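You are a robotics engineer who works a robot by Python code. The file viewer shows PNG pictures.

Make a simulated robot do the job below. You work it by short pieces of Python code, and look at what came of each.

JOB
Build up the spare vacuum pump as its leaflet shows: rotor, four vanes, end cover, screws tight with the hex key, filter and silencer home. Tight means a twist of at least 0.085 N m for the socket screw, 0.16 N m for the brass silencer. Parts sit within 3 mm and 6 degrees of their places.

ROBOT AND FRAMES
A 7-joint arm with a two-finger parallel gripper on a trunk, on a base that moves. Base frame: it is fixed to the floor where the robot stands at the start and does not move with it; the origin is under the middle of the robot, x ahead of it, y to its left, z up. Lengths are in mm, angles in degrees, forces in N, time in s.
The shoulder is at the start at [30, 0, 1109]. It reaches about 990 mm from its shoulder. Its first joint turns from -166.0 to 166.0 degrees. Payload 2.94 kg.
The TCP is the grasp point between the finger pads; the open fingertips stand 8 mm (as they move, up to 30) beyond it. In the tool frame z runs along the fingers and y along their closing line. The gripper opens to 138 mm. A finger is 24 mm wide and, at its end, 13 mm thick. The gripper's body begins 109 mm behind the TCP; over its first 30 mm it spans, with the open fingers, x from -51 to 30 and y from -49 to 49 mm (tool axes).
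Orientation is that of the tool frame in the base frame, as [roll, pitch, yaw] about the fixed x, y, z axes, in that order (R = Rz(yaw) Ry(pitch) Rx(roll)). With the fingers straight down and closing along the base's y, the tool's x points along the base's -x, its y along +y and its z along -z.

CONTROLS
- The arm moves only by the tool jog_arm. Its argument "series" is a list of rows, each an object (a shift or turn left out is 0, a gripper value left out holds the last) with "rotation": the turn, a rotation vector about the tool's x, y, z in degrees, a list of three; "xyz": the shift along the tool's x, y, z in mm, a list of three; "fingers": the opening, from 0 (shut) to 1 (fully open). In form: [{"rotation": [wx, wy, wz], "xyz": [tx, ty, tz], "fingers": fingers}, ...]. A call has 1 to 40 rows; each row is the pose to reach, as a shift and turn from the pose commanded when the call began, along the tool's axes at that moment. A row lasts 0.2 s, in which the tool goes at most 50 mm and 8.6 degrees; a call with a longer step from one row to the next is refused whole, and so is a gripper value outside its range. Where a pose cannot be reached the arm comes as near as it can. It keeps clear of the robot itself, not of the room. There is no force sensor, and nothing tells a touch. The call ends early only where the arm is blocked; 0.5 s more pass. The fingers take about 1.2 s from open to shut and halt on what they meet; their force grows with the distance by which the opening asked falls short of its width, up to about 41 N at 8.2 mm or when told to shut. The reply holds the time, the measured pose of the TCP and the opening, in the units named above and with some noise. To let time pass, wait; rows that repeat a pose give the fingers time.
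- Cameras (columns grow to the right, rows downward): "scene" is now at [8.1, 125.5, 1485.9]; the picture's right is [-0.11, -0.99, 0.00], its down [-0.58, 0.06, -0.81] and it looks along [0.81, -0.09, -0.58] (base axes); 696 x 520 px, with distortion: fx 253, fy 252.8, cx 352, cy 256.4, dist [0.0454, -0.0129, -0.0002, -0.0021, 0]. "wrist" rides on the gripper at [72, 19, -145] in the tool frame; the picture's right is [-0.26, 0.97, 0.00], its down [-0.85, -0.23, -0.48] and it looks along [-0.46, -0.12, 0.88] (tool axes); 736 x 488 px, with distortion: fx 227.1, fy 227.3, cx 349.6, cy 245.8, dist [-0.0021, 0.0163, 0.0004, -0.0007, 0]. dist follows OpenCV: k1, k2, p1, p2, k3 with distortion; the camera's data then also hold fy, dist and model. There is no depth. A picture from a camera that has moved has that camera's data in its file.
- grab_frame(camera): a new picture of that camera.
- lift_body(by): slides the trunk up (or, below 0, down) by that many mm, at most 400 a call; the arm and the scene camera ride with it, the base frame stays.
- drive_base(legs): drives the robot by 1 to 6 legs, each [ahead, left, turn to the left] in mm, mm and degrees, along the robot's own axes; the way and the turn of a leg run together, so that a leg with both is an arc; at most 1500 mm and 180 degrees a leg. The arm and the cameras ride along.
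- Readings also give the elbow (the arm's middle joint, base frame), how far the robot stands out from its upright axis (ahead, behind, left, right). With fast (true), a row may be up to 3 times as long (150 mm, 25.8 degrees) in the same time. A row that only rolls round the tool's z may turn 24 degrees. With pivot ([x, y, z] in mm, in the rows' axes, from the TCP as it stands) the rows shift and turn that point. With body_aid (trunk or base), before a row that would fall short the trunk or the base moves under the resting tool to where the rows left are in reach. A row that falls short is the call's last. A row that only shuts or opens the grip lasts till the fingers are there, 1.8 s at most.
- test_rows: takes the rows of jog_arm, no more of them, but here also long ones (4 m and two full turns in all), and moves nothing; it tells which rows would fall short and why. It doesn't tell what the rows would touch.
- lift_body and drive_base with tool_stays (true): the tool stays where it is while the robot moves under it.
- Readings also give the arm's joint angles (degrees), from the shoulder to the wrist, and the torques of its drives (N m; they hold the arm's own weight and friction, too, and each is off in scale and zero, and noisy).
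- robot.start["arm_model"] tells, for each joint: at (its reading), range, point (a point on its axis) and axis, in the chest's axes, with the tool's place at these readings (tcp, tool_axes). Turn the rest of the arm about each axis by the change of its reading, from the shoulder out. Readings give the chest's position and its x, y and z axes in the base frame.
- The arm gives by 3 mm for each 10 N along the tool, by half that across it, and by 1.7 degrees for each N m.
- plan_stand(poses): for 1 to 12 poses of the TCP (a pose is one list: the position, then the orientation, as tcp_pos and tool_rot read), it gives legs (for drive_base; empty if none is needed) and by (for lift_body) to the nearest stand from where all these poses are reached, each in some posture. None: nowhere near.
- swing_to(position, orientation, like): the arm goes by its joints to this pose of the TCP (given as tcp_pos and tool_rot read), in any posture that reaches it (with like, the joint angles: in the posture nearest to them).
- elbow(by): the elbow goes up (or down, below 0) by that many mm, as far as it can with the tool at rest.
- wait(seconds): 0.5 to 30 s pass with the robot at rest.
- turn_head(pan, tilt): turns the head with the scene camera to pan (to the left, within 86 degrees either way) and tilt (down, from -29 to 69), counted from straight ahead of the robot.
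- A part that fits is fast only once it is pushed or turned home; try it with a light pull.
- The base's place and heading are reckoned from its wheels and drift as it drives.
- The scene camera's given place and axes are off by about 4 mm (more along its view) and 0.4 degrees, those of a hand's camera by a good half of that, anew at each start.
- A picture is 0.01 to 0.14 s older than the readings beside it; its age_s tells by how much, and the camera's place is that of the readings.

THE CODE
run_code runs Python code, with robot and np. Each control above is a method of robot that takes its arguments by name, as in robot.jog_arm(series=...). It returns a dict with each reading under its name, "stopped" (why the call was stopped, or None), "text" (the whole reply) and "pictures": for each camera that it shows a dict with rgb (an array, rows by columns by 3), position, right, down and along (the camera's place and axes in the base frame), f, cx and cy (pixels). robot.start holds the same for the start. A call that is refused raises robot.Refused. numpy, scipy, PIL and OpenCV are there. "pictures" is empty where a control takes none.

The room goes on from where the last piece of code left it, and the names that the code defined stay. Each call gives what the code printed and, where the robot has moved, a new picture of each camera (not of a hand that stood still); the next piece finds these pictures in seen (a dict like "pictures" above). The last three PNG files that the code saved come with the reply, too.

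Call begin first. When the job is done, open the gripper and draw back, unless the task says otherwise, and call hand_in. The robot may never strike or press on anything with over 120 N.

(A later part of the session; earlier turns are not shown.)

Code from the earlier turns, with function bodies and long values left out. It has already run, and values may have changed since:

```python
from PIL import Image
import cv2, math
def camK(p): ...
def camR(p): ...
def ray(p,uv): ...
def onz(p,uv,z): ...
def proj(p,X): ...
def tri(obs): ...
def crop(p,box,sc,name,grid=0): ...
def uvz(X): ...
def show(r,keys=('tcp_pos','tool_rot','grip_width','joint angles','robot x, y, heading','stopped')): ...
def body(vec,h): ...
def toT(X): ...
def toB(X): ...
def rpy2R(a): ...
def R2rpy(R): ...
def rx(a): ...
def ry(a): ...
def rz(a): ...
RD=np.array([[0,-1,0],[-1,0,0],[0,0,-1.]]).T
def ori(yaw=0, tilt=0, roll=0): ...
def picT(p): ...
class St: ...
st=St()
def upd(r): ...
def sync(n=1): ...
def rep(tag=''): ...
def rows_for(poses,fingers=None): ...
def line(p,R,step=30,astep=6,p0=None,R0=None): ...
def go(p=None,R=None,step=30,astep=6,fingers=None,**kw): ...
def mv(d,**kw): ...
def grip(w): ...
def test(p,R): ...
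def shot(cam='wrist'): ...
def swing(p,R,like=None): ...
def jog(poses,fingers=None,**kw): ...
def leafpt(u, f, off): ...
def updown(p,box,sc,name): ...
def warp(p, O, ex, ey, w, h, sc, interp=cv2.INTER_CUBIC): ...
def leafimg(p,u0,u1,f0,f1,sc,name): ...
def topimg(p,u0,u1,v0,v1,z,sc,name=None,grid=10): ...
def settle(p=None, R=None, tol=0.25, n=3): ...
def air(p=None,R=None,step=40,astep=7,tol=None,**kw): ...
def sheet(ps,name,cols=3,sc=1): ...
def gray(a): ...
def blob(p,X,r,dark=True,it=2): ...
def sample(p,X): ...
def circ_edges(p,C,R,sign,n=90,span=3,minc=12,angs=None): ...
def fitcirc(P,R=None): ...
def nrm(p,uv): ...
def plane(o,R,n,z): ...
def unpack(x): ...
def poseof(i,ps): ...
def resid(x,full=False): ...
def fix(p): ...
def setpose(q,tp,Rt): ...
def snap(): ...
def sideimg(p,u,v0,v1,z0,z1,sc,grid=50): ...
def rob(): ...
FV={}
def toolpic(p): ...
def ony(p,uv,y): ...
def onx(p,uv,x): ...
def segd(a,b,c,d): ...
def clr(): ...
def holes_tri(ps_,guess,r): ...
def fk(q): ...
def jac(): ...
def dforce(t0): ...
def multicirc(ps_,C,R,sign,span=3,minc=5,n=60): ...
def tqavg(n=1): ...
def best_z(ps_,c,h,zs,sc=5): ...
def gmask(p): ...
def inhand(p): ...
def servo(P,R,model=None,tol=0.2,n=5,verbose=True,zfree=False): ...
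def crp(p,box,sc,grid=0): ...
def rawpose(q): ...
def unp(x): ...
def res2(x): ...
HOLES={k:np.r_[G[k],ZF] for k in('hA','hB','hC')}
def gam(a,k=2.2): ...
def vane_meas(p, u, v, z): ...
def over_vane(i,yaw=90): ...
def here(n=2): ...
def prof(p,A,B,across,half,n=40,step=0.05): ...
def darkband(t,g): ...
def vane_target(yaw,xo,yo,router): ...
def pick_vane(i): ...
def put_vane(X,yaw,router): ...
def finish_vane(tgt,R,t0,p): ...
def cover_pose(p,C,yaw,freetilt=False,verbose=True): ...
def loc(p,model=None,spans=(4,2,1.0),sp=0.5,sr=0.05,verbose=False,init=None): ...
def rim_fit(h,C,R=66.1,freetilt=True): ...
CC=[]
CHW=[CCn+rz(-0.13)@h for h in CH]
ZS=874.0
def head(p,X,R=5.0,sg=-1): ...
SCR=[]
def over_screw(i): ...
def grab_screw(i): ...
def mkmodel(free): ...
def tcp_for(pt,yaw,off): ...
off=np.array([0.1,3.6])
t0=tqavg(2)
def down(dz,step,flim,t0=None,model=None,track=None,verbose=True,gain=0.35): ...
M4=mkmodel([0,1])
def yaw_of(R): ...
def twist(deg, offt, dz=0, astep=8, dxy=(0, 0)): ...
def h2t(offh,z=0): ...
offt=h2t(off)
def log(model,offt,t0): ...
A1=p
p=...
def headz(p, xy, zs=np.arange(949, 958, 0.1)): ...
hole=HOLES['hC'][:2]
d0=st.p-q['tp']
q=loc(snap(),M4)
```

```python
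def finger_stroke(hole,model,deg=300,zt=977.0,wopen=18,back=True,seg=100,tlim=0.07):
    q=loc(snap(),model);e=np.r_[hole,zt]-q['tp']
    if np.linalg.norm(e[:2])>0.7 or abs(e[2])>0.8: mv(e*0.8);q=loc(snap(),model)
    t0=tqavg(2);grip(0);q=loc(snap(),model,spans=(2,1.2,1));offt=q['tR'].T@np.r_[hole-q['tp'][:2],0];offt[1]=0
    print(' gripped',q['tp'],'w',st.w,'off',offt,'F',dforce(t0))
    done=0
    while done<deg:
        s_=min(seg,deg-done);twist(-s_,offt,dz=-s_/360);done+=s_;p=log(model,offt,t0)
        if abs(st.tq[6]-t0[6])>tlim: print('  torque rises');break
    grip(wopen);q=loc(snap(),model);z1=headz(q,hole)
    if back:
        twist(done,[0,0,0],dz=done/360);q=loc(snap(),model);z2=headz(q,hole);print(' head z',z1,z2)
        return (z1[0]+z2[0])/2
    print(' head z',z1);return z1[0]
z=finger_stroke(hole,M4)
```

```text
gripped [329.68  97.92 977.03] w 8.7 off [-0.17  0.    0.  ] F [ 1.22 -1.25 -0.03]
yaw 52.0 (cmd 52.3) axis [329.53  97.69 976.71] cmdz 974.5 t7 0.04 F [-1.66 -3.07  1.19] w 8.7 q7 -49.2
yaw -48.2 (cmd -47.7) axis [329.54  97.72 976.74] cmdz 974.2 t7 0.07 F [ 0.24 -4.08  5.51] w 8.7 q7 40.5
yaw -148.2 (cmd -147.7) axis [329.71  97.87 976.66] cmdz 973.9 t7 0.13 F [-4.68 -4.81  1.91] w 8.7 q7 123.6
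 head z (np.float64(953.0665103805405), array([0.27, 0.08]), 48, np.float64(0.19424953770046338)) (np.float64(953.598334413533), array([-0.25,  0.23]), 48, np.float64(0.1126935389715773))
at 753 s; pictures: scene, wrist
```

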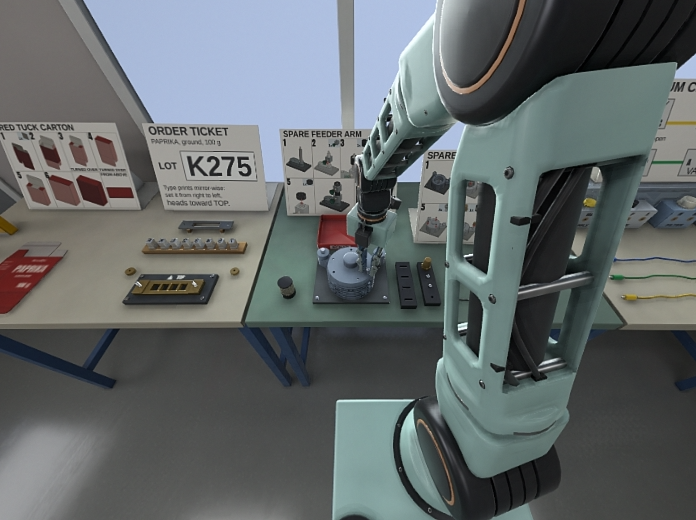

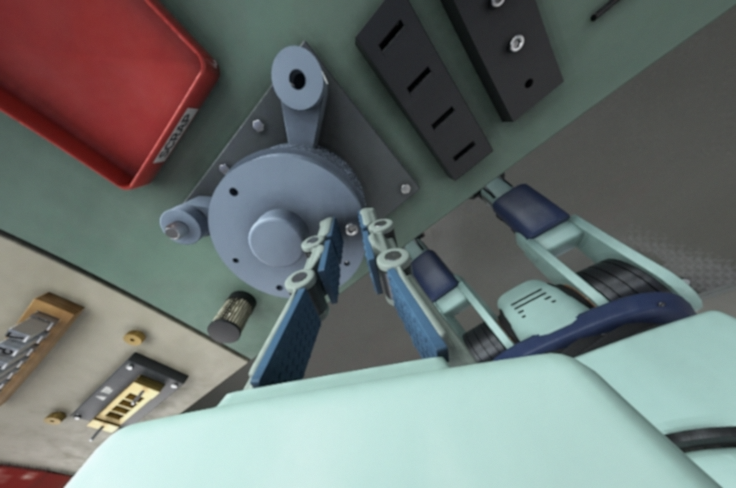

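```python
z=finger_stroke(hole,M4)
mv([0,0,35],step=10);air([400,100,1010],ori(75,0));air([516,100,990],ori(0,0))
def pick_screw(i):
    p=over_screw(i);t0_=tqavg(1)
    mv([0,0,899-p['tp'][2]],step=3);p=snap()
    if p['tp'][2]>897.6: mv([0,0,897.2-p['tp'][2]]);p=snap()
    print('at',p['tp'],dforce(t0_))
    X0,n,m=head(p,SCR[i],5.2);rel=X0-p['tp'];print('rel before',rel)
    grip(0);p=snap();print('w',st.w,p['tp'],dforce(t0_));zrel=ZS-p['tp'][2]
    mv([0,0,22],step=4);print(dforce(t0_),st.w);mv([0,0,90],step=25)
    air([345,100,1012],ori(0,0));p2=snap()
    Image.fromarray(gam(topimg(inhand(p2),-10,10,-10,10,rel[2],35,grid=2),1.3)).save('a.png')
    return rel
rel=pick_screw(1)
```

```text
gripped [330.24  98.56 976.8 ] w 8.8 off [-1.01  0.    0.  ] F [-0.49  0.5   0.38]
yaw 52.0 (cmd 52.3) axis [329.62  97.45 976.59] cmdz 974.9 t7 0.07 F [1.61 1.03 0.35] w 8.8 q7 -48.3
yaw -48.2 (cmd -47.7) axis [329.5   97.6  976.69] cmdz 974.6 t7 0.17 F [ 1.23 -0.53  1.19] w 8.8 q7 40.9
yaw -148.0 (cmd -147.7) axis [329.55  97.8  976.47] cmdz 974.3 t7 0.13 F [-3.07 -1.52 -2.  ] w 8.8 q7 124.6
 head z (np.float64(952.3733688349727), array([0.2 , 0.07]), 48, np.float64(0.10886556432803829)) (np.float64(952.8068624419693), array([-0.16,  0.16]), 48, np.float64(0.19622392088987706))
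head [516.53 100.6  874.  ] 48 0.24509737991727132 [516.86 101.12 926.14]
head [515.9  100.19 874.  ] 48 0.09046082884333284 [517.65  99.55 904.79] [-1.74  0.64]
head [516.93  99.94 874.  ] 48 0.11137897745783043 [516.56  99.87 906.69] [0.37 0.07]
at [516.62  99.53 897.4 ] [0.03 0.34 0.16]
rel before [  0.84   0.54 -23.4 ]
w 8.6 [516.65  99.49 897.4 ] [ 0.35  0.28 -0.35]
[-0.57 -0.77  0.79] 8.6
at 798 s; pictures: scene, wrist, a.png
```

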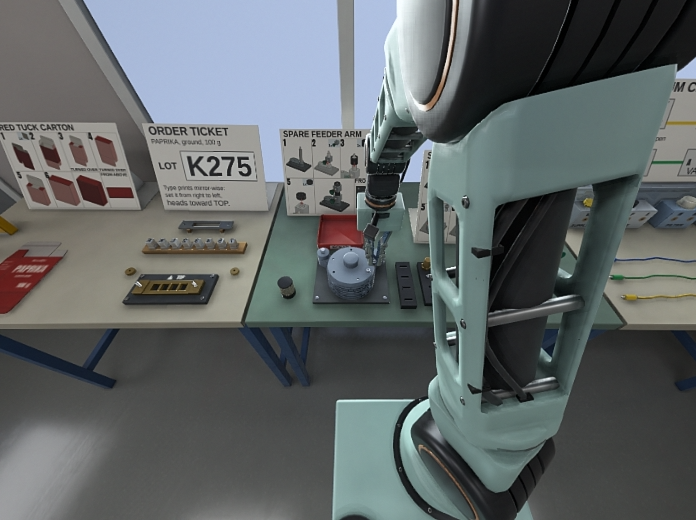

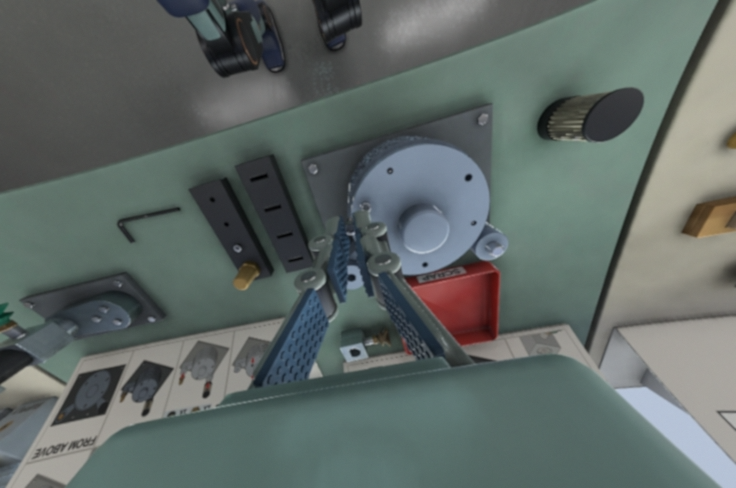

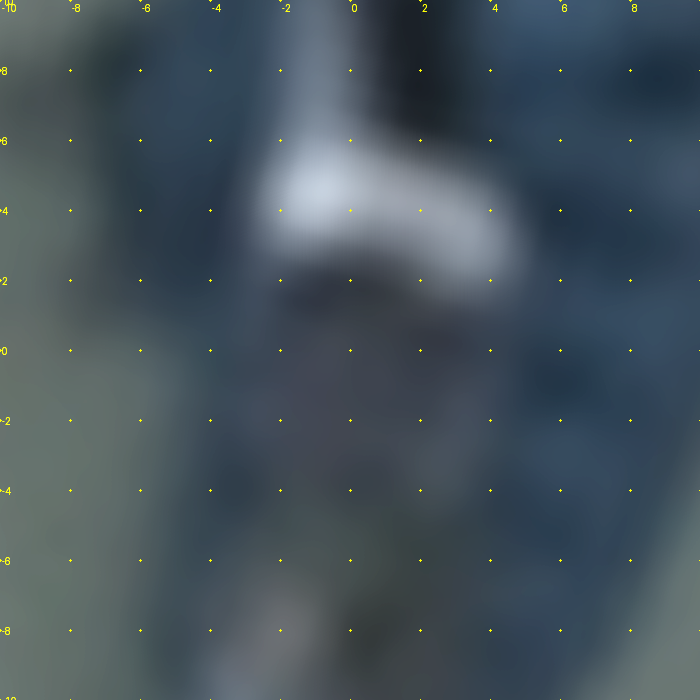

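```python
def set_screw(k,idx,off,zrel,model,model2,Y0=150):
    hole=(CHW[idx][:2]*0.6+HOLES[k][:2]*0.4);tgt=tcp_for(hole,Y0,off)
    air(np.r_[tcp_for(hole,75,off),1018],ori(75,0));air(np.r_[tgt,1012],ori(Y0,0))
    q=loc(snap(),model);go(np.r_[tgt,997]+st.p-q['tp'],ori(Y0,0),step=6)
    q=loc(snap(),model);mv(np.r_[(tgt-q['tp'][:2])*0.7,993.5-q['tp'][2]]);q=loc(snap(),model,verbose=True)
    t0=tqavg(2)
    zstop=955.6-zrel
    p,hit=down(q['tp'][2]-zstop+5,1.4,3.5,t0,model2,track=tgt)
    print('stop at',p['tp'][2],'expected',zstop,hit)
    return p,t0,abs(p['tp'][2]-zstop)<1.3 and hit
def start_thread(hole,off,model,t0):
    offt=h2t(off)
    for i in range(3):
        twist(-100,offt,dz=-0.25);p=log(model,offt,t0)
    z0=p['tp'][2];dz=0
    for d in (2.5,1.5,1.2,1.2):
        mv([0,0,d]);dz+=d;p=log(model,offt,t0)
        if dforce(t0)[2]<-5 or p['tp'][2]>z0+1.2: break
    ok=p['tp'][2]<z0+0.6;print('holds',ok)
    mv([0,0,-2.5 if ok else -dz])
    if not ok: return False
    grip(18);q=loc(snap(),model);print(headz(q,hole));go(np.r_[hole,977.5]+st.p-q['tp']);twist(300,[0,0,0]);q=loc(snap(),model);print(headz(q,hole))
    return True
off=np.array([0.1,0.5]);M5=mkmodel([0])
p,t0,ok=set_screw('hB',1,off,rel[2],M4,M5)
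if ok: ok=start_thread(HOLES['hB'][:2],off,M5,t0)
```

```text
loc [235.    98.58 994.35] dx [ 0.48  0.96  0.21  0.02 -0.   -0.02] (103, 113, 1, 0.104)
  cmd z 991.8 tp [235.14  97.49 992.4 ] F [-0.25 -0.17 -0.1 ] (105, 116, 1, 0.095) w 8.6
  cmd z 990.4 tp [235.    98.62 991.41] F [-0.37  0.33 -0.71] (105, 117, 1, 0.095) w 8.6
  cmd z 989.0 tp [235.13  98.62 989.91] F [-0.12  0.23 -0.22] (105, 116, 1, 0.092) w 8.6
  cmd z 987.6 tp [235.07  98.56 988.37] F [-0.33  0.   -0.64] (99, 113, 1, 0.093) w 8.6
  cmd z 986.2 tp [235.07  98.54 987.3 ] F [-0.39  0.18 -0.81] (102, 114, 1, 0.094) w 8.6
  cmd z 984.8 tp [235.77  98.56 985.27] F [-1.32 -0.04 -0.57] (106, 114, 1, 0.099) w 8.6
  cmd z 983.4 tp [235.75  98.54 985.29] F [-0.32  0.53 -0.52] (105, 116, 1, 0.094) w 8.6
  cmd z 982.0 tp [235.27  98.56 983.54] F [-0.31  0.34 -1.01] (105, 114, 1, 0.092) w 8.6
  cmd z 980.6 tp [234.31  98.53 981.51] F [-0.68  0.02 -1.09] (103, 114, 1, 0.086) w 8.6
  cmd z 979.2 tp [234.67  97.92 979.37] F [-2.6   1.46 -1.27] (101, 113, 1, 0.081) w 8.6
  cmd z 977.8 tp [234.66  97.93 979.35] F [-2.59  1.34 -1.34] (100, 111, 1, 0.083) w 8.6
  cmd z 976.4 tp [234.66  97.94 979.33] F [-2.78 -0.07  3.56] (101, 111, 1, 0.083) w 8.6
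stop at 979.327608183778 expected 978.9985995865692 True
yaw 50.1 (cmd 50.0) axis [234.28  98.29 978.65] cmdz 976.2 t7 0.06 F [-1.44  0.97  4.05] w 8.8 q7 -33.5
yaw -50.1 (cmd -50.0) axis [234.63  98.29 978.47] cmdz 975.9 t7 0.11 F [-0.66 -0.48  4.24] w 8.3 q7 55.1
yaw -150.1 (cmd -150.0) axis [234.44  97.72 978.54] cmdz 975.7 t7 0.14 F [-3.35 -0.65  1.05] w 8.8 q7 139.8
yaw -150.1 (cmd -150.0) axis [234.47  97.71 978.52] cmdz 978.2 t7 0.09 F [-4.24 -0.79 -4.62] w 8.8 q7 139.8
yaw -150.1 (cmd -150.0) axis [234.49  97.68 978.52] cmdz 979.7 t7 0.14 F [-3.59 -1.04 -9.  ] w 8.8 q7 139.8
holds True
(np.float64(953.3637435780805), array([0.11, 0.02]), 36, np.float64(0.23113695163253523))
(np.float64(954.800535377648), array([-0.22,  0.2 ]), 48, np.float64(0.10263237323147889))
at 841 s; pictures: scene, wrist
```

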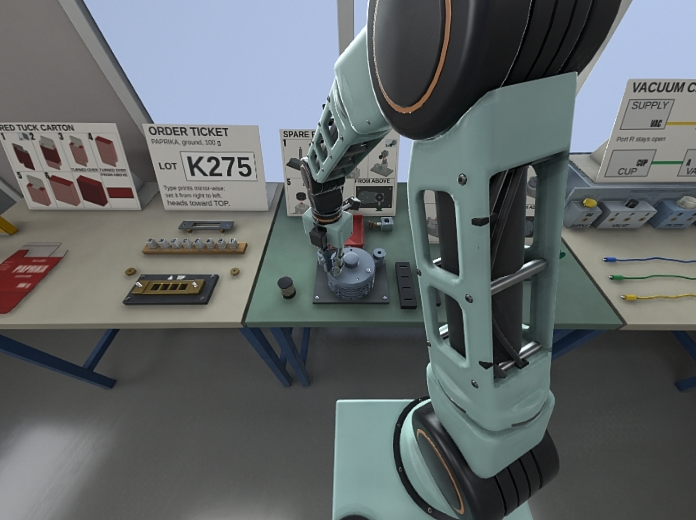

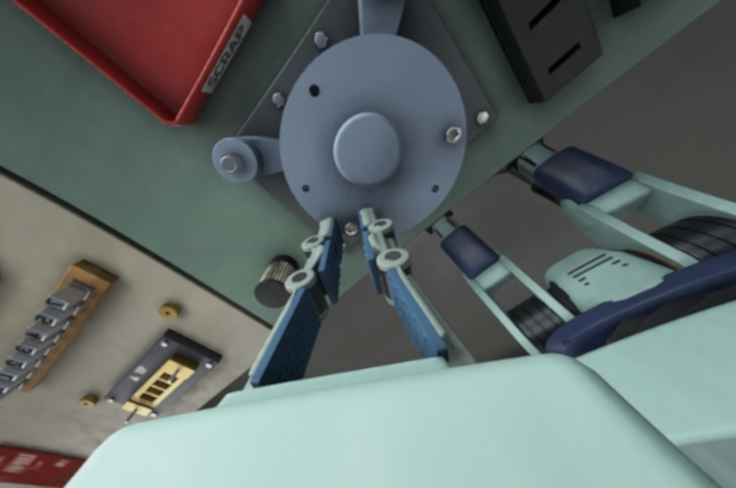

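```python
hole=HOLES['hB'][:2]
z=finger_stroke(hole,M5,tlim=0.15);z=finger_stroke(hole,M5,tlim=0.15)
mv([0,0,40],step=10);air([400,100,1015],ori(75,0));air([516,130,990],ori(0,0))
TPc=toolpic(FV[12])
im=warp(TPc,[12.5,-45,-40],[0,1,0],[0,0,1],90,80,10)
from PIL import ImageDraw
im=Image.fromarray(im);d=ImageDraw.Draw(im)
for y in range(-40,45,5):
    d.text(((y+45)*10,0),str(y),fill=(255,0,0))
    for z in range(-35,40,5): d.ellipse([(y+45)*10-1,(z+40)*10-1,(y+45)*10+1,(z+40)*10+1],fill=(255,0,0))
for z in range(-35,40,5): d.text((0,(z+40)*10-5),str(z),fill=(255,0,0))
im.save('b.png')
print(multicirc(CC,[282.4,131.2,966],21.5,0,span=3,minc=3)[0])
```

```text
gripped [234.58  97.98 976.23] w 9.6 off [-0.06  0.   -0.  ] F [ 1.81 -0.69 -0.73]
yaw 49.7 (cmd 50.0) axis [234.49  97.65 975.54] cmdz 975.1 t7 0.17 F [-0.33  2.32  0.25] w 9.6 q7 -32.8
yaw -50.3 (cmd -50.0) axis [234.08  97.96 975.42] cmdz 974.8 t7 0.09 F [-1.92  1.63  2.18] w 9.6 q7 54.7
yaw -150.0 (cmd -150.0) axis [234.21  98.24 975.32] cmdz 974.5 t7 0.06 F [-4.5  -0.83 -1.15] w 9.6 q7 138.7
 head z (np.float64(952.5305662845653), array([ 0.01, -0.  ]), 35, np.float64(0.10755929258895058)) (np.float64(953.9393435267758), array([-0.16,  0.14]), 48, np.float64(0.19287418842266923))
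 gripped [234.82  98.54 977.  ] w 8.4 off [-0.66  0.   -0.01] F [ 0.8  -0.4   0.88]
yaw 49.7 (cmd 50.0) axis [234.34  98.03 976.67] cmdz 976.3 t7 0.15 F [ 2.59  2.07 -1.32] w 8.6 q7 -32.3
yaw -50.4 (cmd -50.0) axis [234.01  97.97 976.55] cmdz 976.0 t7 0.20 F [3.84 1.21 1.45] w 8.6 q7 56.2
yaw -150.4 (cmd -150.0) axis [234.11  98.32 976.53] cmdz 975.7 t7 0.09 F [-0.23  1.32 -2.53] w 8.6 q7 139.7
 head z (np.float64(951.3526018302089), array([-0.11, -0.03]), 38, np.float64(0.1683601165603168)) (np.float64(953.045635074951), array([-0.19,  0.18]), 48, np.float64(0.10023275947742283))
[281.44 132.45 963.94  20.98]
at 895 s; pictures: scene, wrist, b.png
```

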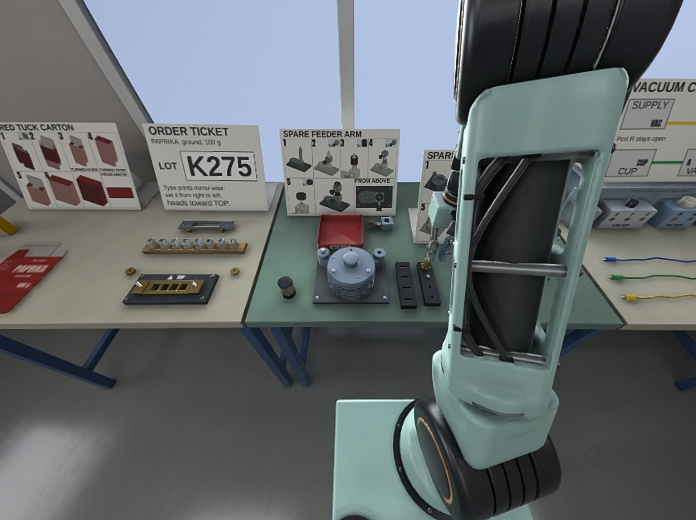

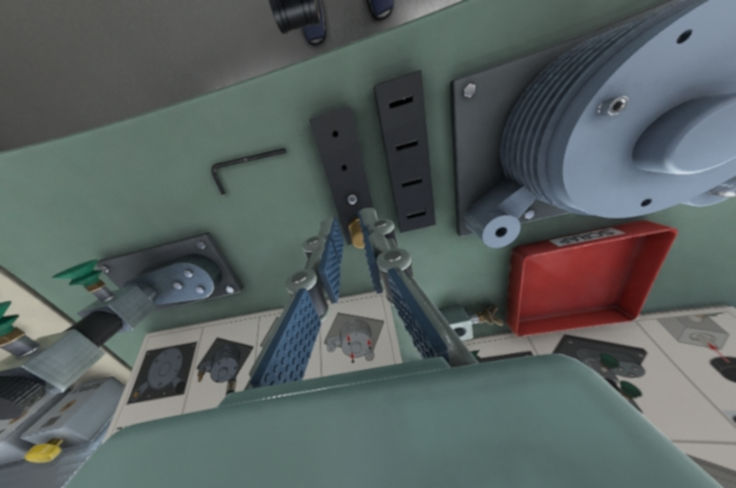

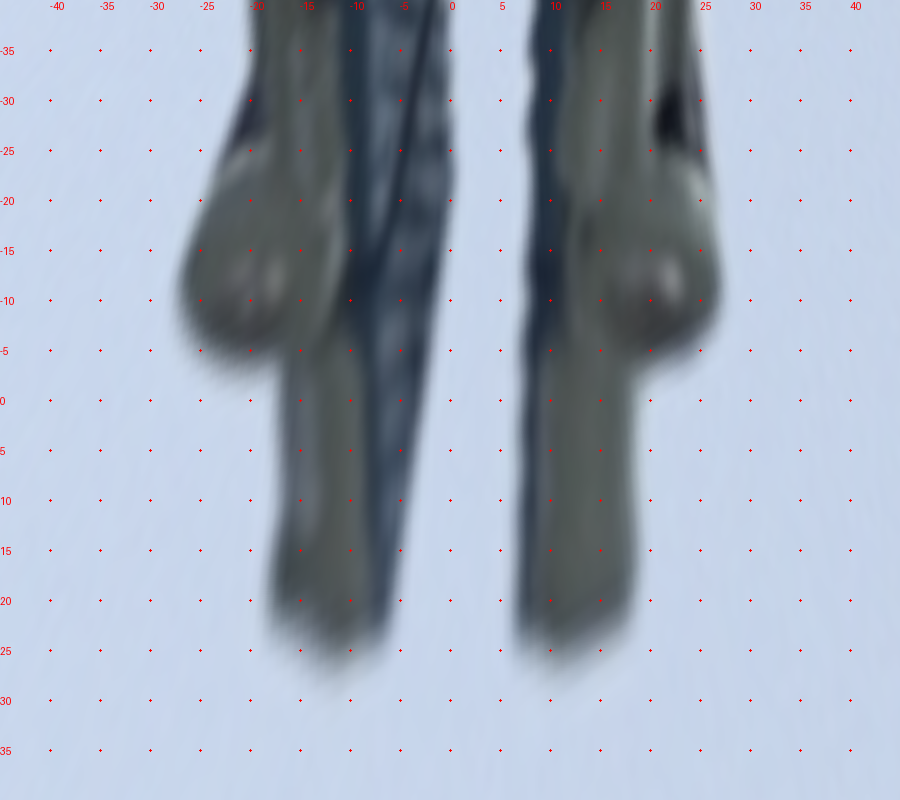

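```python
rel=pick_screw(2)
```

```text
head [516.23 135.62 874.  ] 48 0.1660582885745603 [517.37 134.56 925.5 ]
head [516.53 134.72 874.  ] 48 0.10564774062261639 [516.78 134.79 904.8 ] [-0.24 -0.07]
at [515.94 135.16 897.54] [-0.28  0.5  -1.15]
rel before [  0.8    0.71 -23.54]
w 8.3 [515.97 135.21 897.74] [-0.39  0.48 -0.04]
[-0.38  0.22  0.01] 8.3
at 909 s; pictures: scene, wrist, a.png
```

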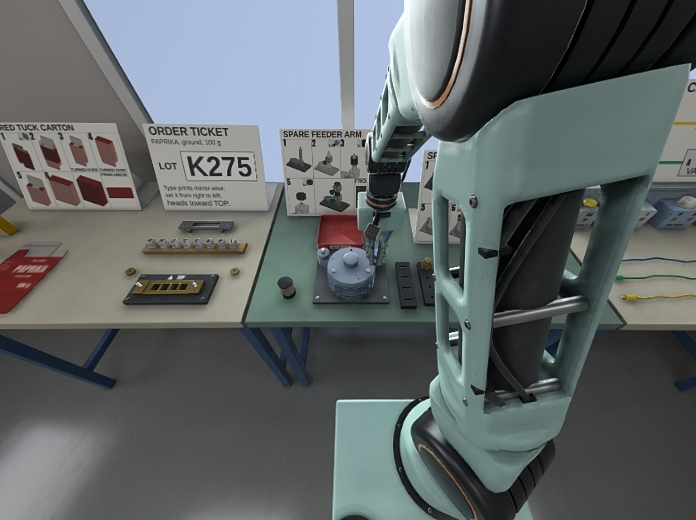

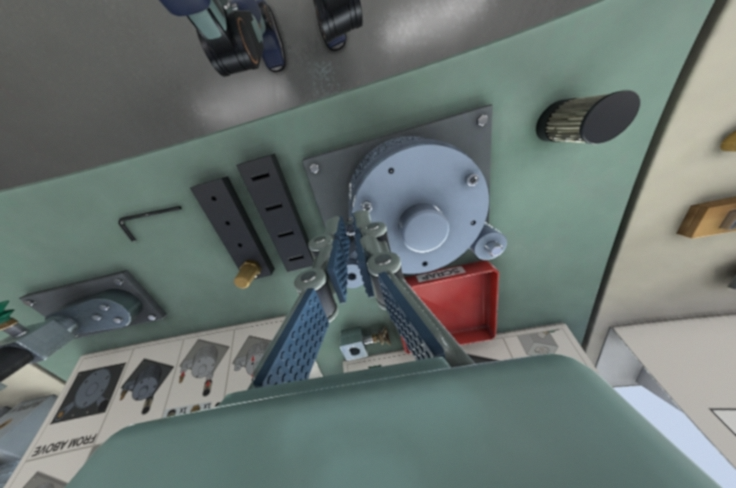

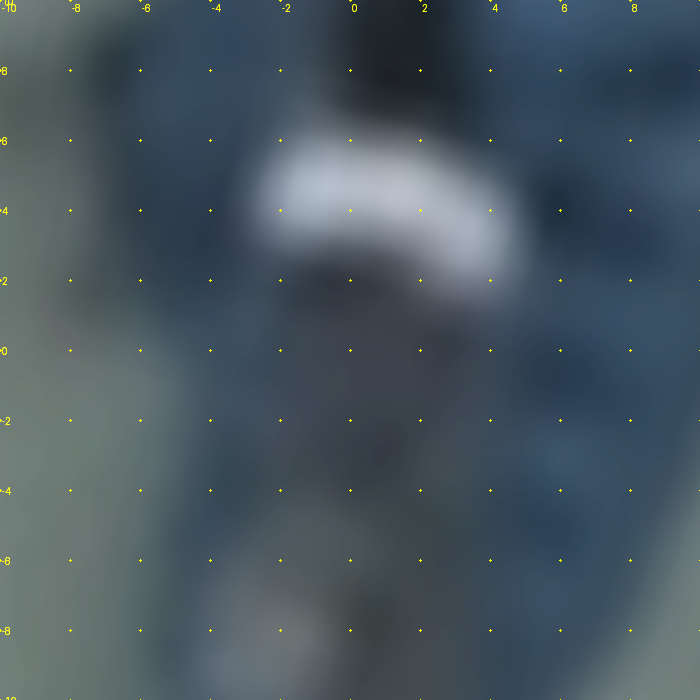

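```python
def start_thread(hole,off,model,t0,wopen=18):
    offt=h2t(off)
    for i in range(3):
        twist(-100,offt,dz=-0.25);p=log(model,offt,t0)
    z0=p['tp'][2];dz=0
    for d in (2.5,1.5,1.2,1.2):
        mv([0,0,d]);dz+=d;p=log(model,offt,t0)
        if dforce(t0)[2]<-4 or p['tp'][2]>z0+1.2: break
    ok=p['tp'][2]<z0+0.6;print('holds',ok)
    mv([0,0,-2 if ok else -dz])
    if not ok: return False
    grip(wopen);q=loc(snap(),model);print(headz(q,hole));go(np.r_[hole,977.5]+st.p-q['tp']);twist(300,[0,0,0]);q=loc(snap(),model);print(headz(q,hole))
    return True
off=np.array([0.1,0.7]);M6=mkmodel([])
M6['holes']=M6['holes']+[(CHW[3],2.6),(CHW[4],2.6)]
p,t0,ok=set_screw('hA',0,off,rel[2],M6,M6)
if ok: ok=start_thread(HOLES['hA'][:2],off,M6,t0,15)
```

```text
loc [282.6  180.32 994.02] dx [-0.18  0.51 -0.6   0.01 -0.02 -0.03] (68, 88, 2, 0.12)
  cmd z 992.1 tp [282.56 180.34 993.03] F [0.33 0.18 0.47] (71, 86, 2, 0.113) w 8.3
  cmd z 990.7 tp [282.6  180.36 992.08] F [ 0.09  0.16 -0.11] (70, 84, 2, 0.106) w 8.3
  cmd z 989.3 tp [283.57 180.42 990.04] F [0.19 0.69 0.06] (73, 80, 2, 0.092) w 8.3
  cmd z 987.9 tp [282.6  180.29 987.92] F [-0.08  0.19  0.12] (60, 79, 2, 0.109) w 8.3
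  cmd z 986.5 tp [282.58 180.37 986.97] F [ 0.12  0.74 -0.65] (64, 84, 2, 0.105) w 8.3
  cmd z 985.1 tp [282.58 181.02 985.87] F [ 0.24 -0.26 -0.19] (68, 80, 2, 0.09) w 8.3
  cmd z 983.7 tp [283.52 181.04 984.  ] F [-0.22  0.12 -0.23] (66, 80, 2, 0.102) w 8.3
  cmd z 982.3 tp [283.6  180.98 982.61] F [0.05 0.06 0.33] (70, 82, 2, 0.1) w 8.3
  cmd z 980.9 tp [282.47 179.33 981.31] F [-0.96  2.06 -1.01] (66, 80, 2, 0.105) w 8.3
  cmd z 979.5 tp [282.24 180.21 979.17] F [ 0.27 -0.26 -2.  ] (71, 80, 2, 0.096) w 8.3
  cmd z 978.1 tp [282.25 180.24 979.18] F [ 0.74 -2.33  1.49] (67, 85, 2, 0.102) w 8.3
  cmd z 976.7 tp [282.25 180.1  979.2 ] F [ 0.02 -0.72  3.05] (70, 85, 2, 0.094) w 8.3
  cmd z 975.3 tp [282.26 180.1  979.18] F [ 0.3  -0.8   4.73] (66, 83, 2, 0.1) w 8.3
stop at 979.1750797140396 expected 979.1380429631776 True
yaw 50.2 (cmd 50.0) axis [281.72 180.56 979.09] cmdz 975.1 t7 0.08 F [-0.91 -2.01  6.17] w 8.3 q7 -43.6
yaw -50.2 (cmd -50.0) axis [282.51 180.61 978.92] cmdz 974.8 t7 0.14 F [-0.17 -1.82  5.25] w 8.3 q7 44.1
yaw -150.1 (cmd -150.0) axis [282.53 179.84 978.37] cmdz 974.6 t7 0.14 F [-4.83 -2.25  1.65] w 8.3 q7 131.2
yaw -150.2 (cmd -150.0) axis [282.48 179.8  978.37] cmdz 977.1 t7 0.14 F [-4.09  0.96 -3.12] w 8.3 q7 131.2
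yaw -150.2 (cmd -150.0) axis [282.5  179.87 978.36] cmdz 978.6 t7 0.14 F [-4.26 -1.57 -4.57] w 8.3 q7 131.3
holds True
(np.float64(953.5336950929069), array([0.3, 0.1]), 29, np.float64(0.22000552690259578))
(np.float64(954.9003418335424), array([-0.12,  0.12]), 48, np.float64(0.1272224398548243))
at 954 s; pictures: scene, wrist
```

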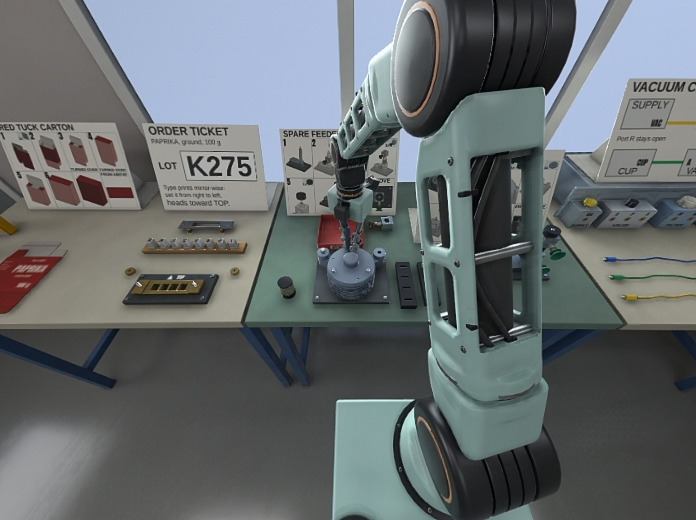

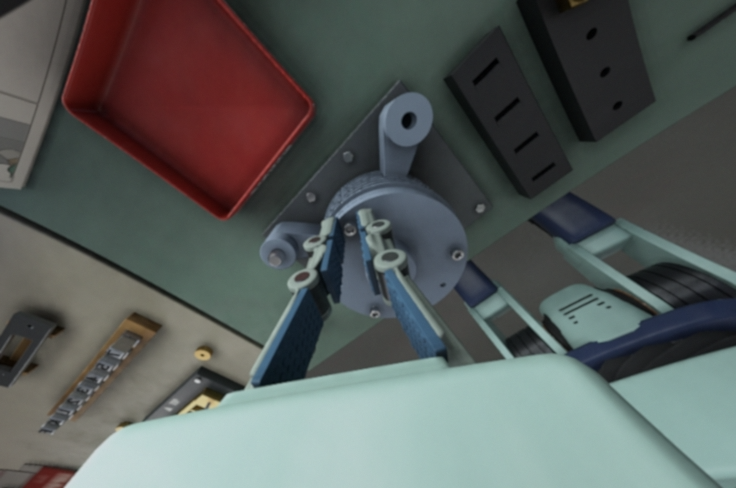

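```python
hole=HOLES['hA'][:2]
z=finger_stroke(hole,M6,tlim=0.15,wopen=15,zt=977.3);z=finger_stroke(hole,M6,tlim=0.15,wopen=15,zt=977.3)
mv([0,0,40],step=10);air([300,130,1030],ori(75,0));air([282,130,1030],ori(0,0));grip(138)
air([282,185,1015],ori(0,42));air([282,185,992],ori(0,42),step=10);rep()
q=loc(snap(),M6,verbose=True);HV=q;print(q['position'])
def headside(q,xy,sc=30):
    from PIL import ImageDraw
    d=np.r_[np.array(xy)-q['position'][:2],0];d/=np.linalg.norm(d);ex=np.array([d[1],-d[0],0])
    O=np.r_[xy,0]-d*5-ex*10+[0,0,960];im=Image.fromarray(gam(warp(q,O,ex,[0,0,-1],20,20,sc),1.4));dr=ImageDraw.Draw(im)
    for z in range(941,960,1): dr.text((2,(960-z)*sc-5),str(z),fill=(255,255,0));dr.line([(25,(960-z)*sc),(35,(960-z)*sc)],fill=(255,255,0))
    return np.array(im)
sheet([headside(q,HOLES[k][:2]) for k in('hB','hC')],'a.png',2)
```

```text
gripped [282.39 180.27 977.4 ] w 8.5 off [-0.08  0.   -0.  ] F [-1.34  1.36  0.22]
yaw 49.7 (cmd 50.0) axis [282.09 180.08 977.49] cmdz 976.1 t7 0.14 F [ 1.35  0.3  -0.3 ] w 8.8 q7 -43.1
yaw -50.5 (cmd -50.0) axis [281.81 179.98 977.48] cmdz 975.9 t7 0.09 F [-0.18  2.38  1.06] w 8.8 q7 44.7
yaw -150.5 (cmd -150.0) axis [282.2  180.35 977.09] cmdz 975.6 t7 0.11 F [-1.94  4.68 -2.64] w 8.8 q7 131.1
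 head z (np.float64(952.5031379263855), array([ 0.01, -0.  ]), 20, np.float64(0.10267885782776576)) (np.float64(954.0193525926155), array([-0.16,  0.13]), 45, np.float64(0.1264794144902064))
 gripped [282.25 179.75 977.06] w 8.3 off [0.44 0.   0.  ] F [-2.08  1.3  -0.6 ]
yaw 49.7 (cmd 50.0) axis [282.11 180.06 977.24] cmdz 976.3 t7 0.13 F [-1.35 -2.76  0.15] w 8.3 q7 -42.6
yaw -50.4 (cmd -50.0) axis [281.9  180.1  977.06] cmdz 976.1 t7 0.12 F [-4.53  2.48 -0.34] w 8.9 q7 44.1
yaw -150.1 (cmd -150.0) axis [282.23 180.62 976.62] cmdz 975.8 t7 0.05 F [-4.4   0.08 -0.51] w 8.9 q7 130.8
 head z (np.float64(951.1752946365623), array([0.3 , 0.08]), 31, np.float64(0.17602541569950958)) (np.float64(953.3976275250756), array([-0.13,  0.13]), 47, np.float64(0.11728973516322494))
 cmd [282. 185. 992.] meas-cmd [ 0.29 -0.56  0.7 ] rot [-0.1  -0.15  0.28] w 138.0 q [-75.3  28.2 -56.4 135.8 -17.2 -10.9  48.6] stop None
loc [283.1  184.41 992.13] dx [ 0.12 -0.22 -0.38 -0.03  0.01  0.04] (81, 104, 2, 0.116)
[ 265.43   36.3  1050.01]
at 1013 s; pictures: scene, wrist, a.png
```

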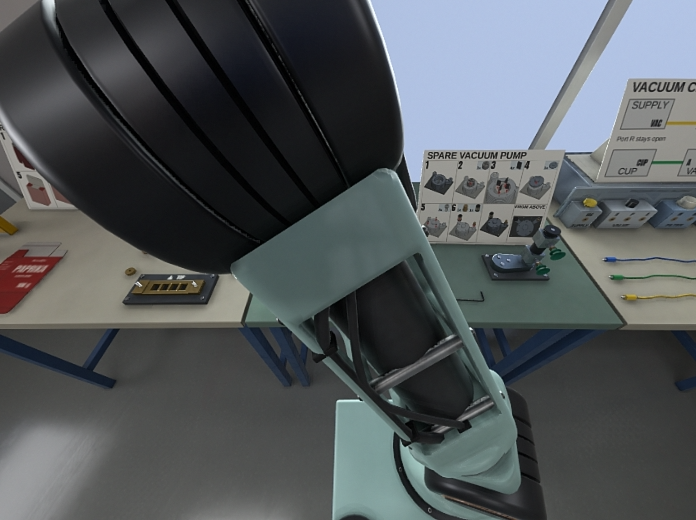

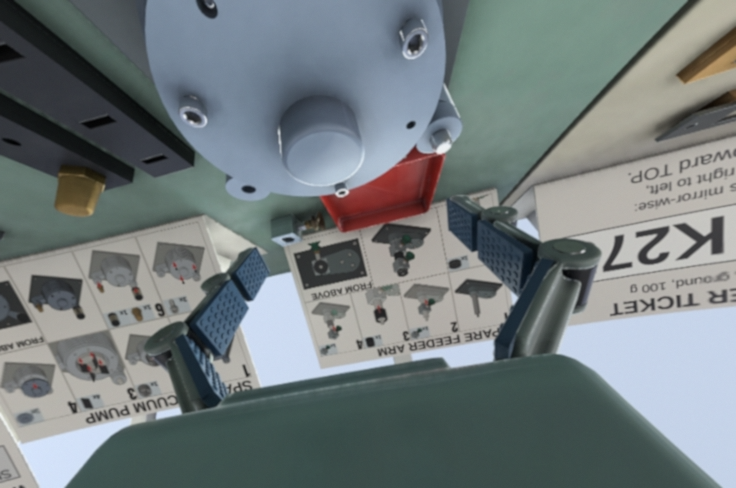

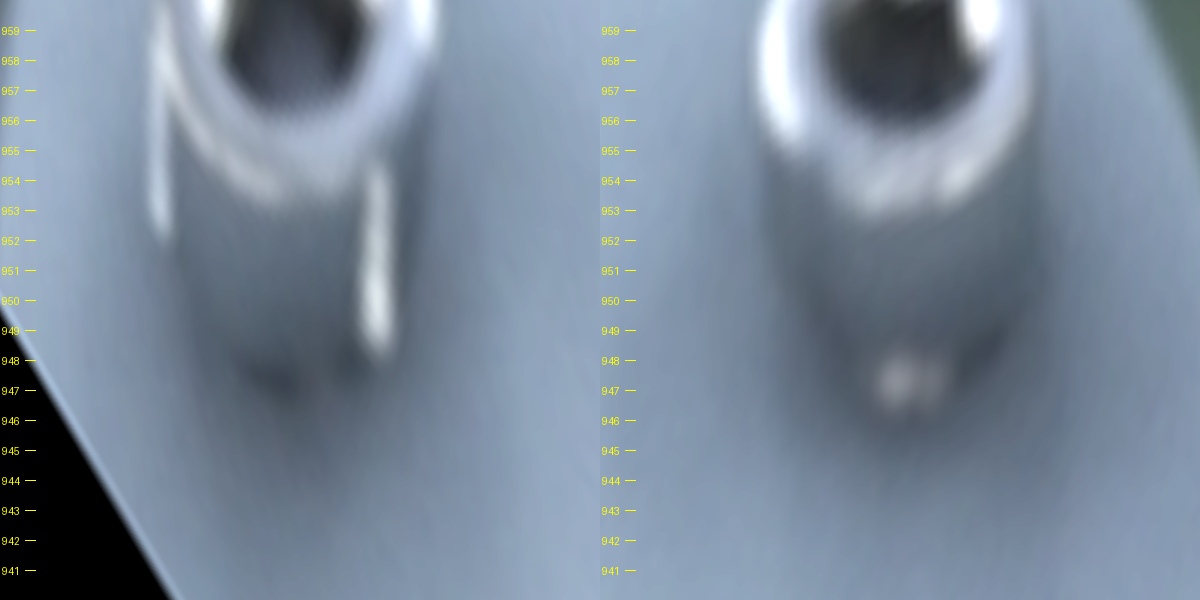

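```python
air([282,185,1030],ori(0,42));air([400,130,1040],ori(0,0));air([640,90,1000],ori(0,0));rep()
K1=snap()
air([636,66,960],ori(-90,0));rep();K2=snap()
sheet([K1,K2],'a.png',1,1.8)
```

```text
cmd [ 640.   90. 1000.] meas-cmd [ 1.88 -0.19  2.2 ] rot [ 0.   -0.3   0.21] w 138.0 q [  2.   23.5 -33.6 111.8  16.6  49.3 -43.9] stop None
 cmd [636.  66. 960.] meas-cmd [ 1.41  0.8  -2.5 ] rot [-0.    0.2   0.01] w 138.0 q [-10.6  31.6 -50.8 118.1  34.5  46.2  29.4] stop None
at 1023 s; pictures: scene, wrist, a.png
```

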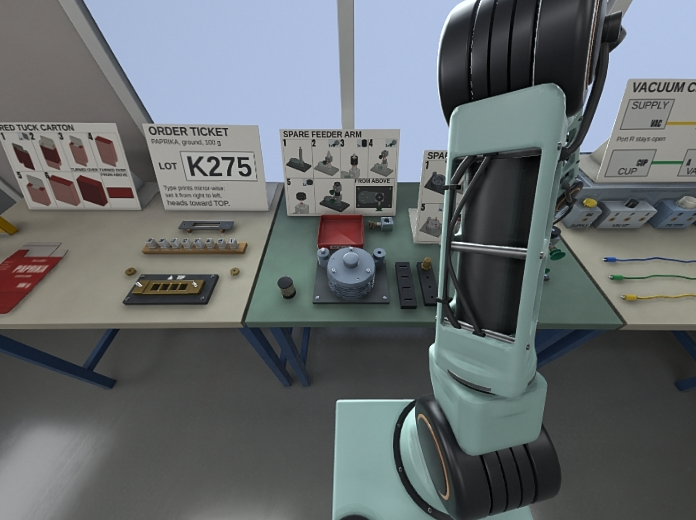

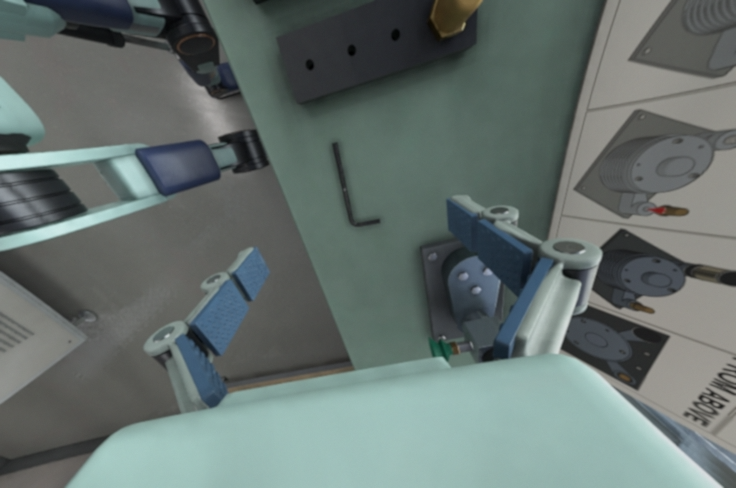

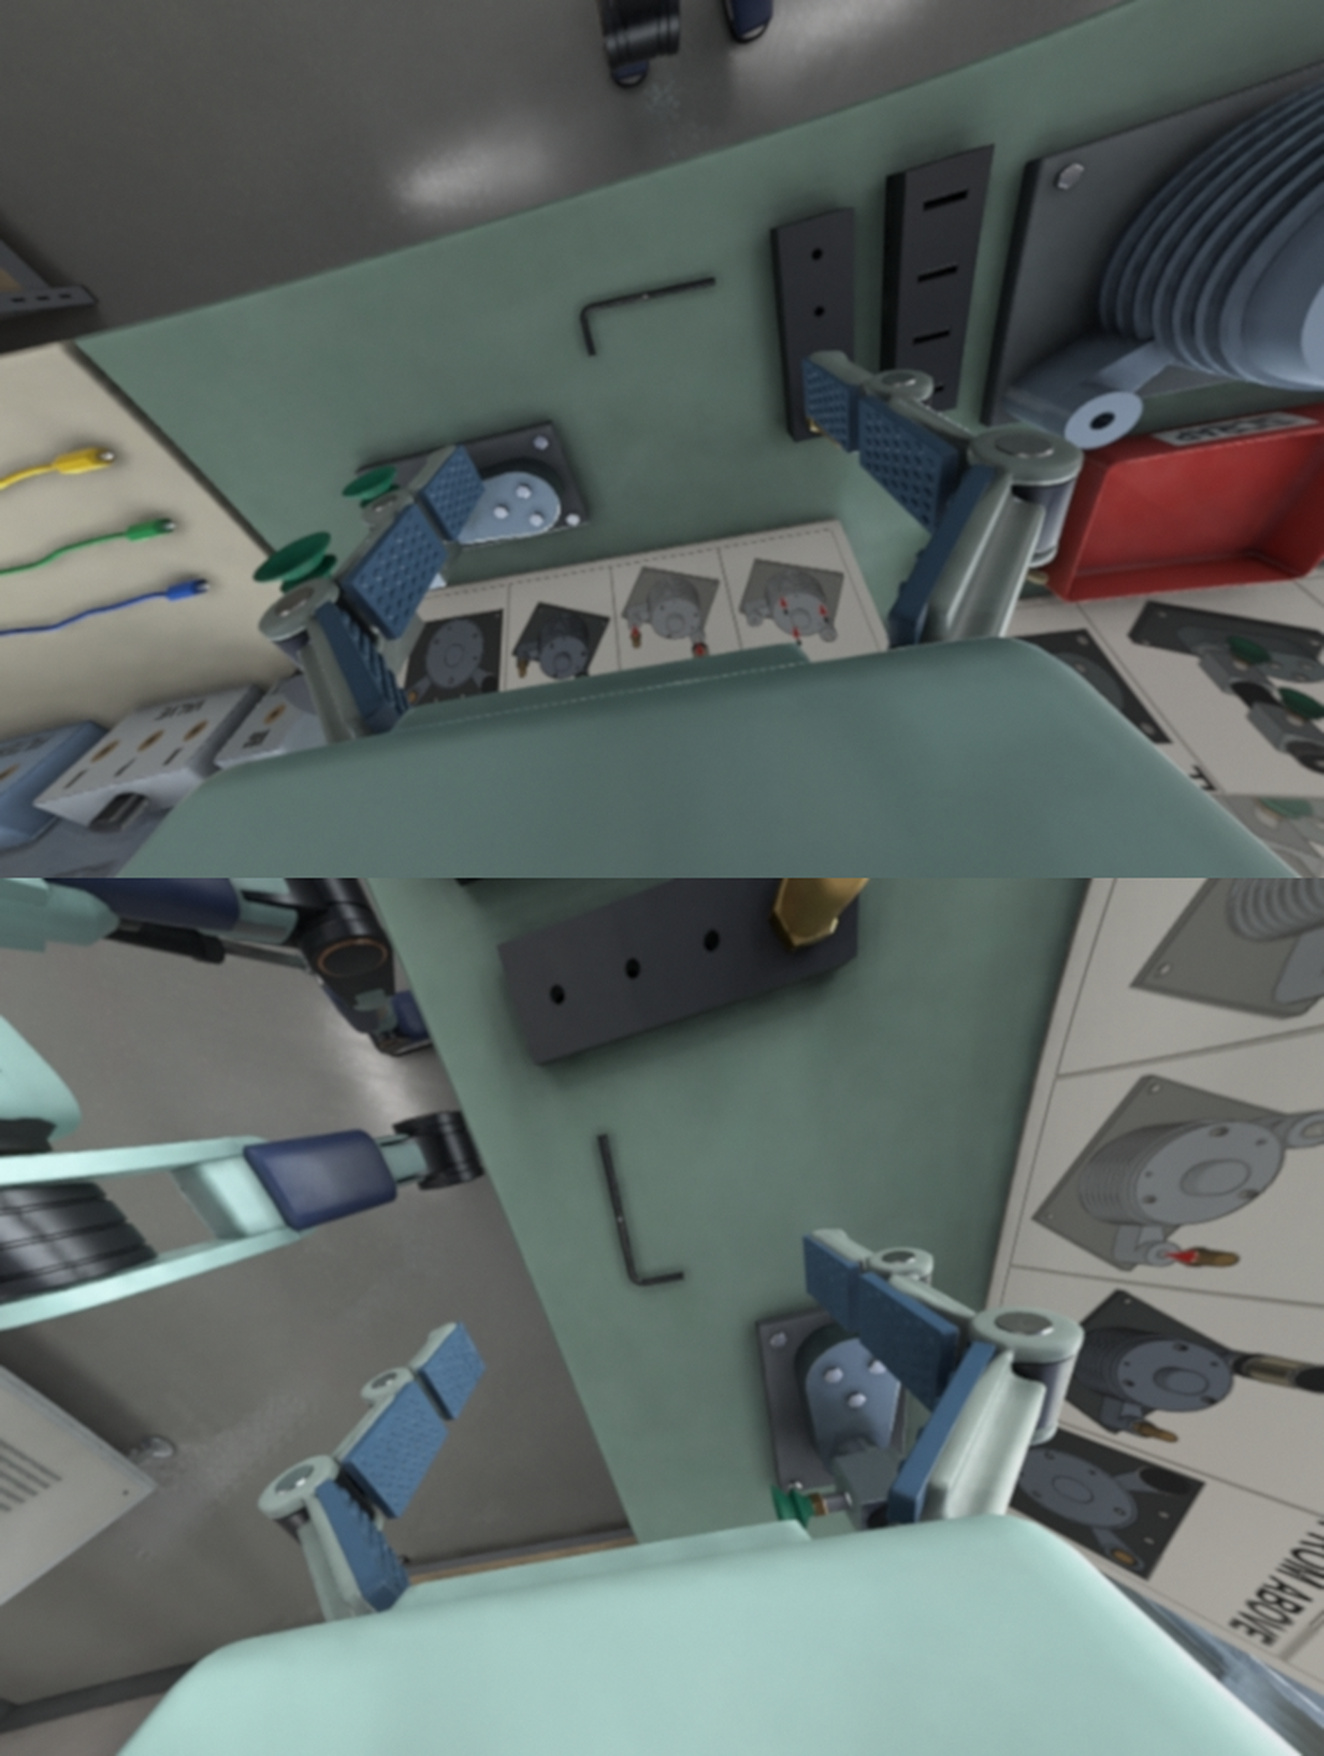

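```python
ZT=850.2;ZK=868.2
RH=[]
for i in range(3):
    bs=[blob(p,[SCR[i][0],SCR[i][1],ZK],3.3,it=4) for p in (K1,K2)]
    print([(b[0],round(b[1]['r'],2),round(b[1]['con'])) for b in bs]);RH.append(np.array([SCR[i][0],SCR[i][1]+0.2,ZK]))
def keyline(p,us=(585,600,615,640,655)):
    out=[]
    for u in us:
        v=66.1-(u-577.4)*0.0545
        try:
            t,g_=prof(p,[u-4,v+0.22,ZT+2.5],[u+4,v-0.22,ZT+2.5],[0,1,0],7);c,w=darkband(t,g_);out.append((u,v+c,w))
        except Exception as e: pass
    return np.array(out)
print(keyline(K2))
RK=ori(-93.1,-25);cornt=np.array([-12,0,28.2])
Gp=np.array([636.3,62.9,ZT])
grip(16)
air(Gp+[0,0,45]-RK@cornt,RK,step=20);rep()
go(Gp+[0,0,12]-RK@cornt,RK,step=8);p=snap();kl=keyline(p,(585,595,605,615));print(kl,p['tp']+p['tR']@cornt)
Image.fromarray(gam(crp(p,(290,130,410,280),7,10),1.4)).save('a.png')
```

```text
[(array([516.76,  64.86, 868.2 ]), np.float32(3.19), 39), (array([516.89,  65.22, 868.2 ]), np.float32(3.38), 44)]
[(array([516.84,  99.82, 868.2 ]), np.float32(3.23), 36), (array([516.96, 100.28, 868.2 ]), np.float32(3.36), 42)]
[(array([521.1 , 138.13, 868.2 ]), np.float32(3.68), 9), (array([517.07, 135.22, 868.2 ]), np.float32(3.42), 38)]
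[[585.    65.99   6.3 ]
 [600.    65.04   6.05]
 [615.    64.28   6.55]
 [640.    62.81   7.05]
 [655.    61.97   6.1 ]]
 cmd [637.34  62.84 925.83] meas-cmd [-0.04 -0.71 -1.13] rot [ 0.19  0.19 -0.17] w 15.6 q [ 14.7  42.4 -37.9 106.7  46.4  67.6  15.3] stop None
[[585.    64.86   6.55]
 [595.    64.32   6.35]
 [605.    63.72   6.55]
 [615.    63.48   7.15]] [637.46  60.41 862.05]
at 1028 s; pictures: scene, wrist, a.png
```

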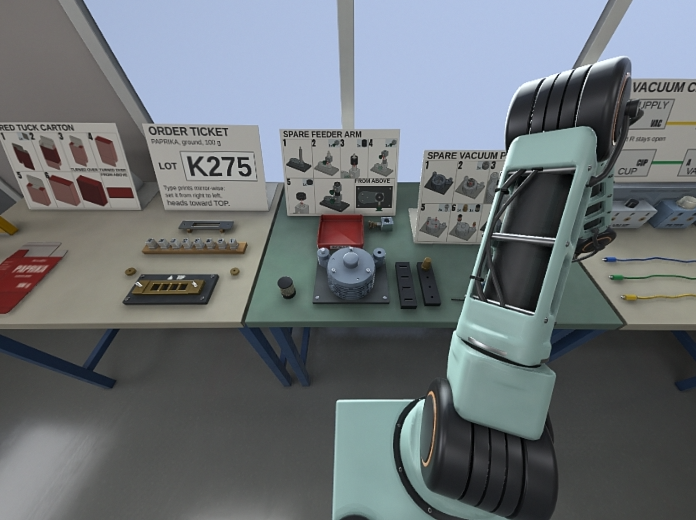

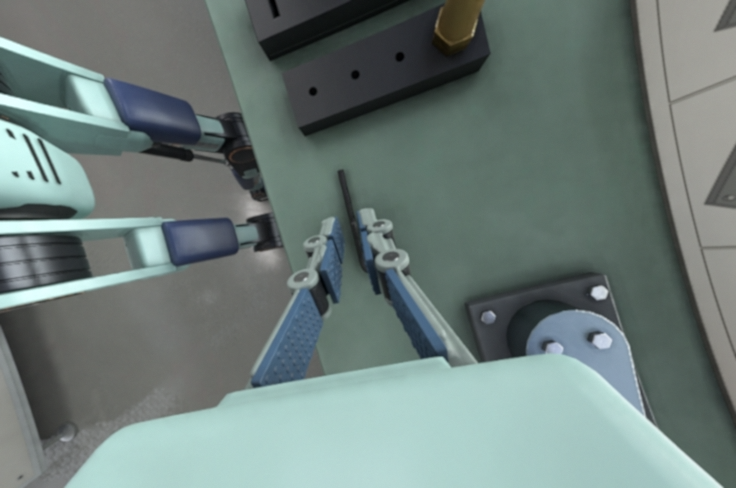

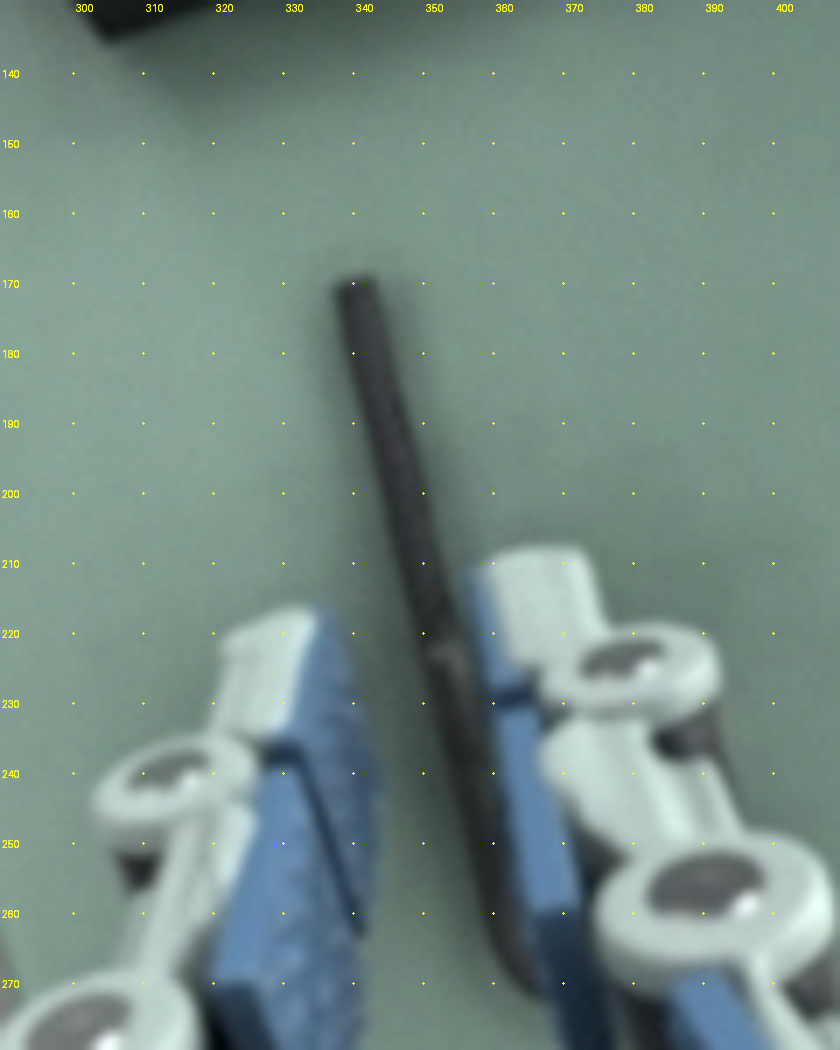

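```python
mv([-1,1.6,-7],step=3);grip(11);p=snap();print(keyline(p,(585,595,605)),p['tp']+p['tR']@cornt)
t0=tqavg(3)
p,hit=down(9,0.9,2.5,t0,False)
print(keyline(p,(585,595,605)),p['tp']+p['tR']@cornt)
```

```text
[[585.    65.79   6.3 ]
 [595.    65.14   6.6 ]
 [605.    64.55   6.3 ]] [637.16  63.85 856.31]
  cmd z 884.9 tp [636.97  63.94 884.2 ] F [ 0.76 -0.12 -0.06]  w 10.3
  cmd z 884.0 tp [637.02  63.25 883.7 ] F [ 0.38  0.12 -0.27]  w 10.3
  cmd z 883.1 tp [637.11  63.61 882.65] F [ 0.3  -0.1  -0.56]  w 10.3
  cmd z 882.2 tp [637.12  63.61 882.65] F [ 0.48  0.12 -0.13]  w 10.3
  cmd z 881.3 tp [636.67  64.39 881.09] F [ 0.25 -0.22 -0.19]  w 10.3
  cmd z 880.4 tp [637.11  63.73 880.68] F [ 0.08 -0.13  2.5 ]  w 10.3
  cmd z 879.5 tp [637.16  63.69 880.63] F [-0.67  0.03  4.01]  w 10.3
[[585.    65.71   6.25]
 [595.    65.12   6.55]
 [605.    64.5    6.3 ]] [636.38  63.74 849.99]
at 1038 s; pictures: scene, wrist
```

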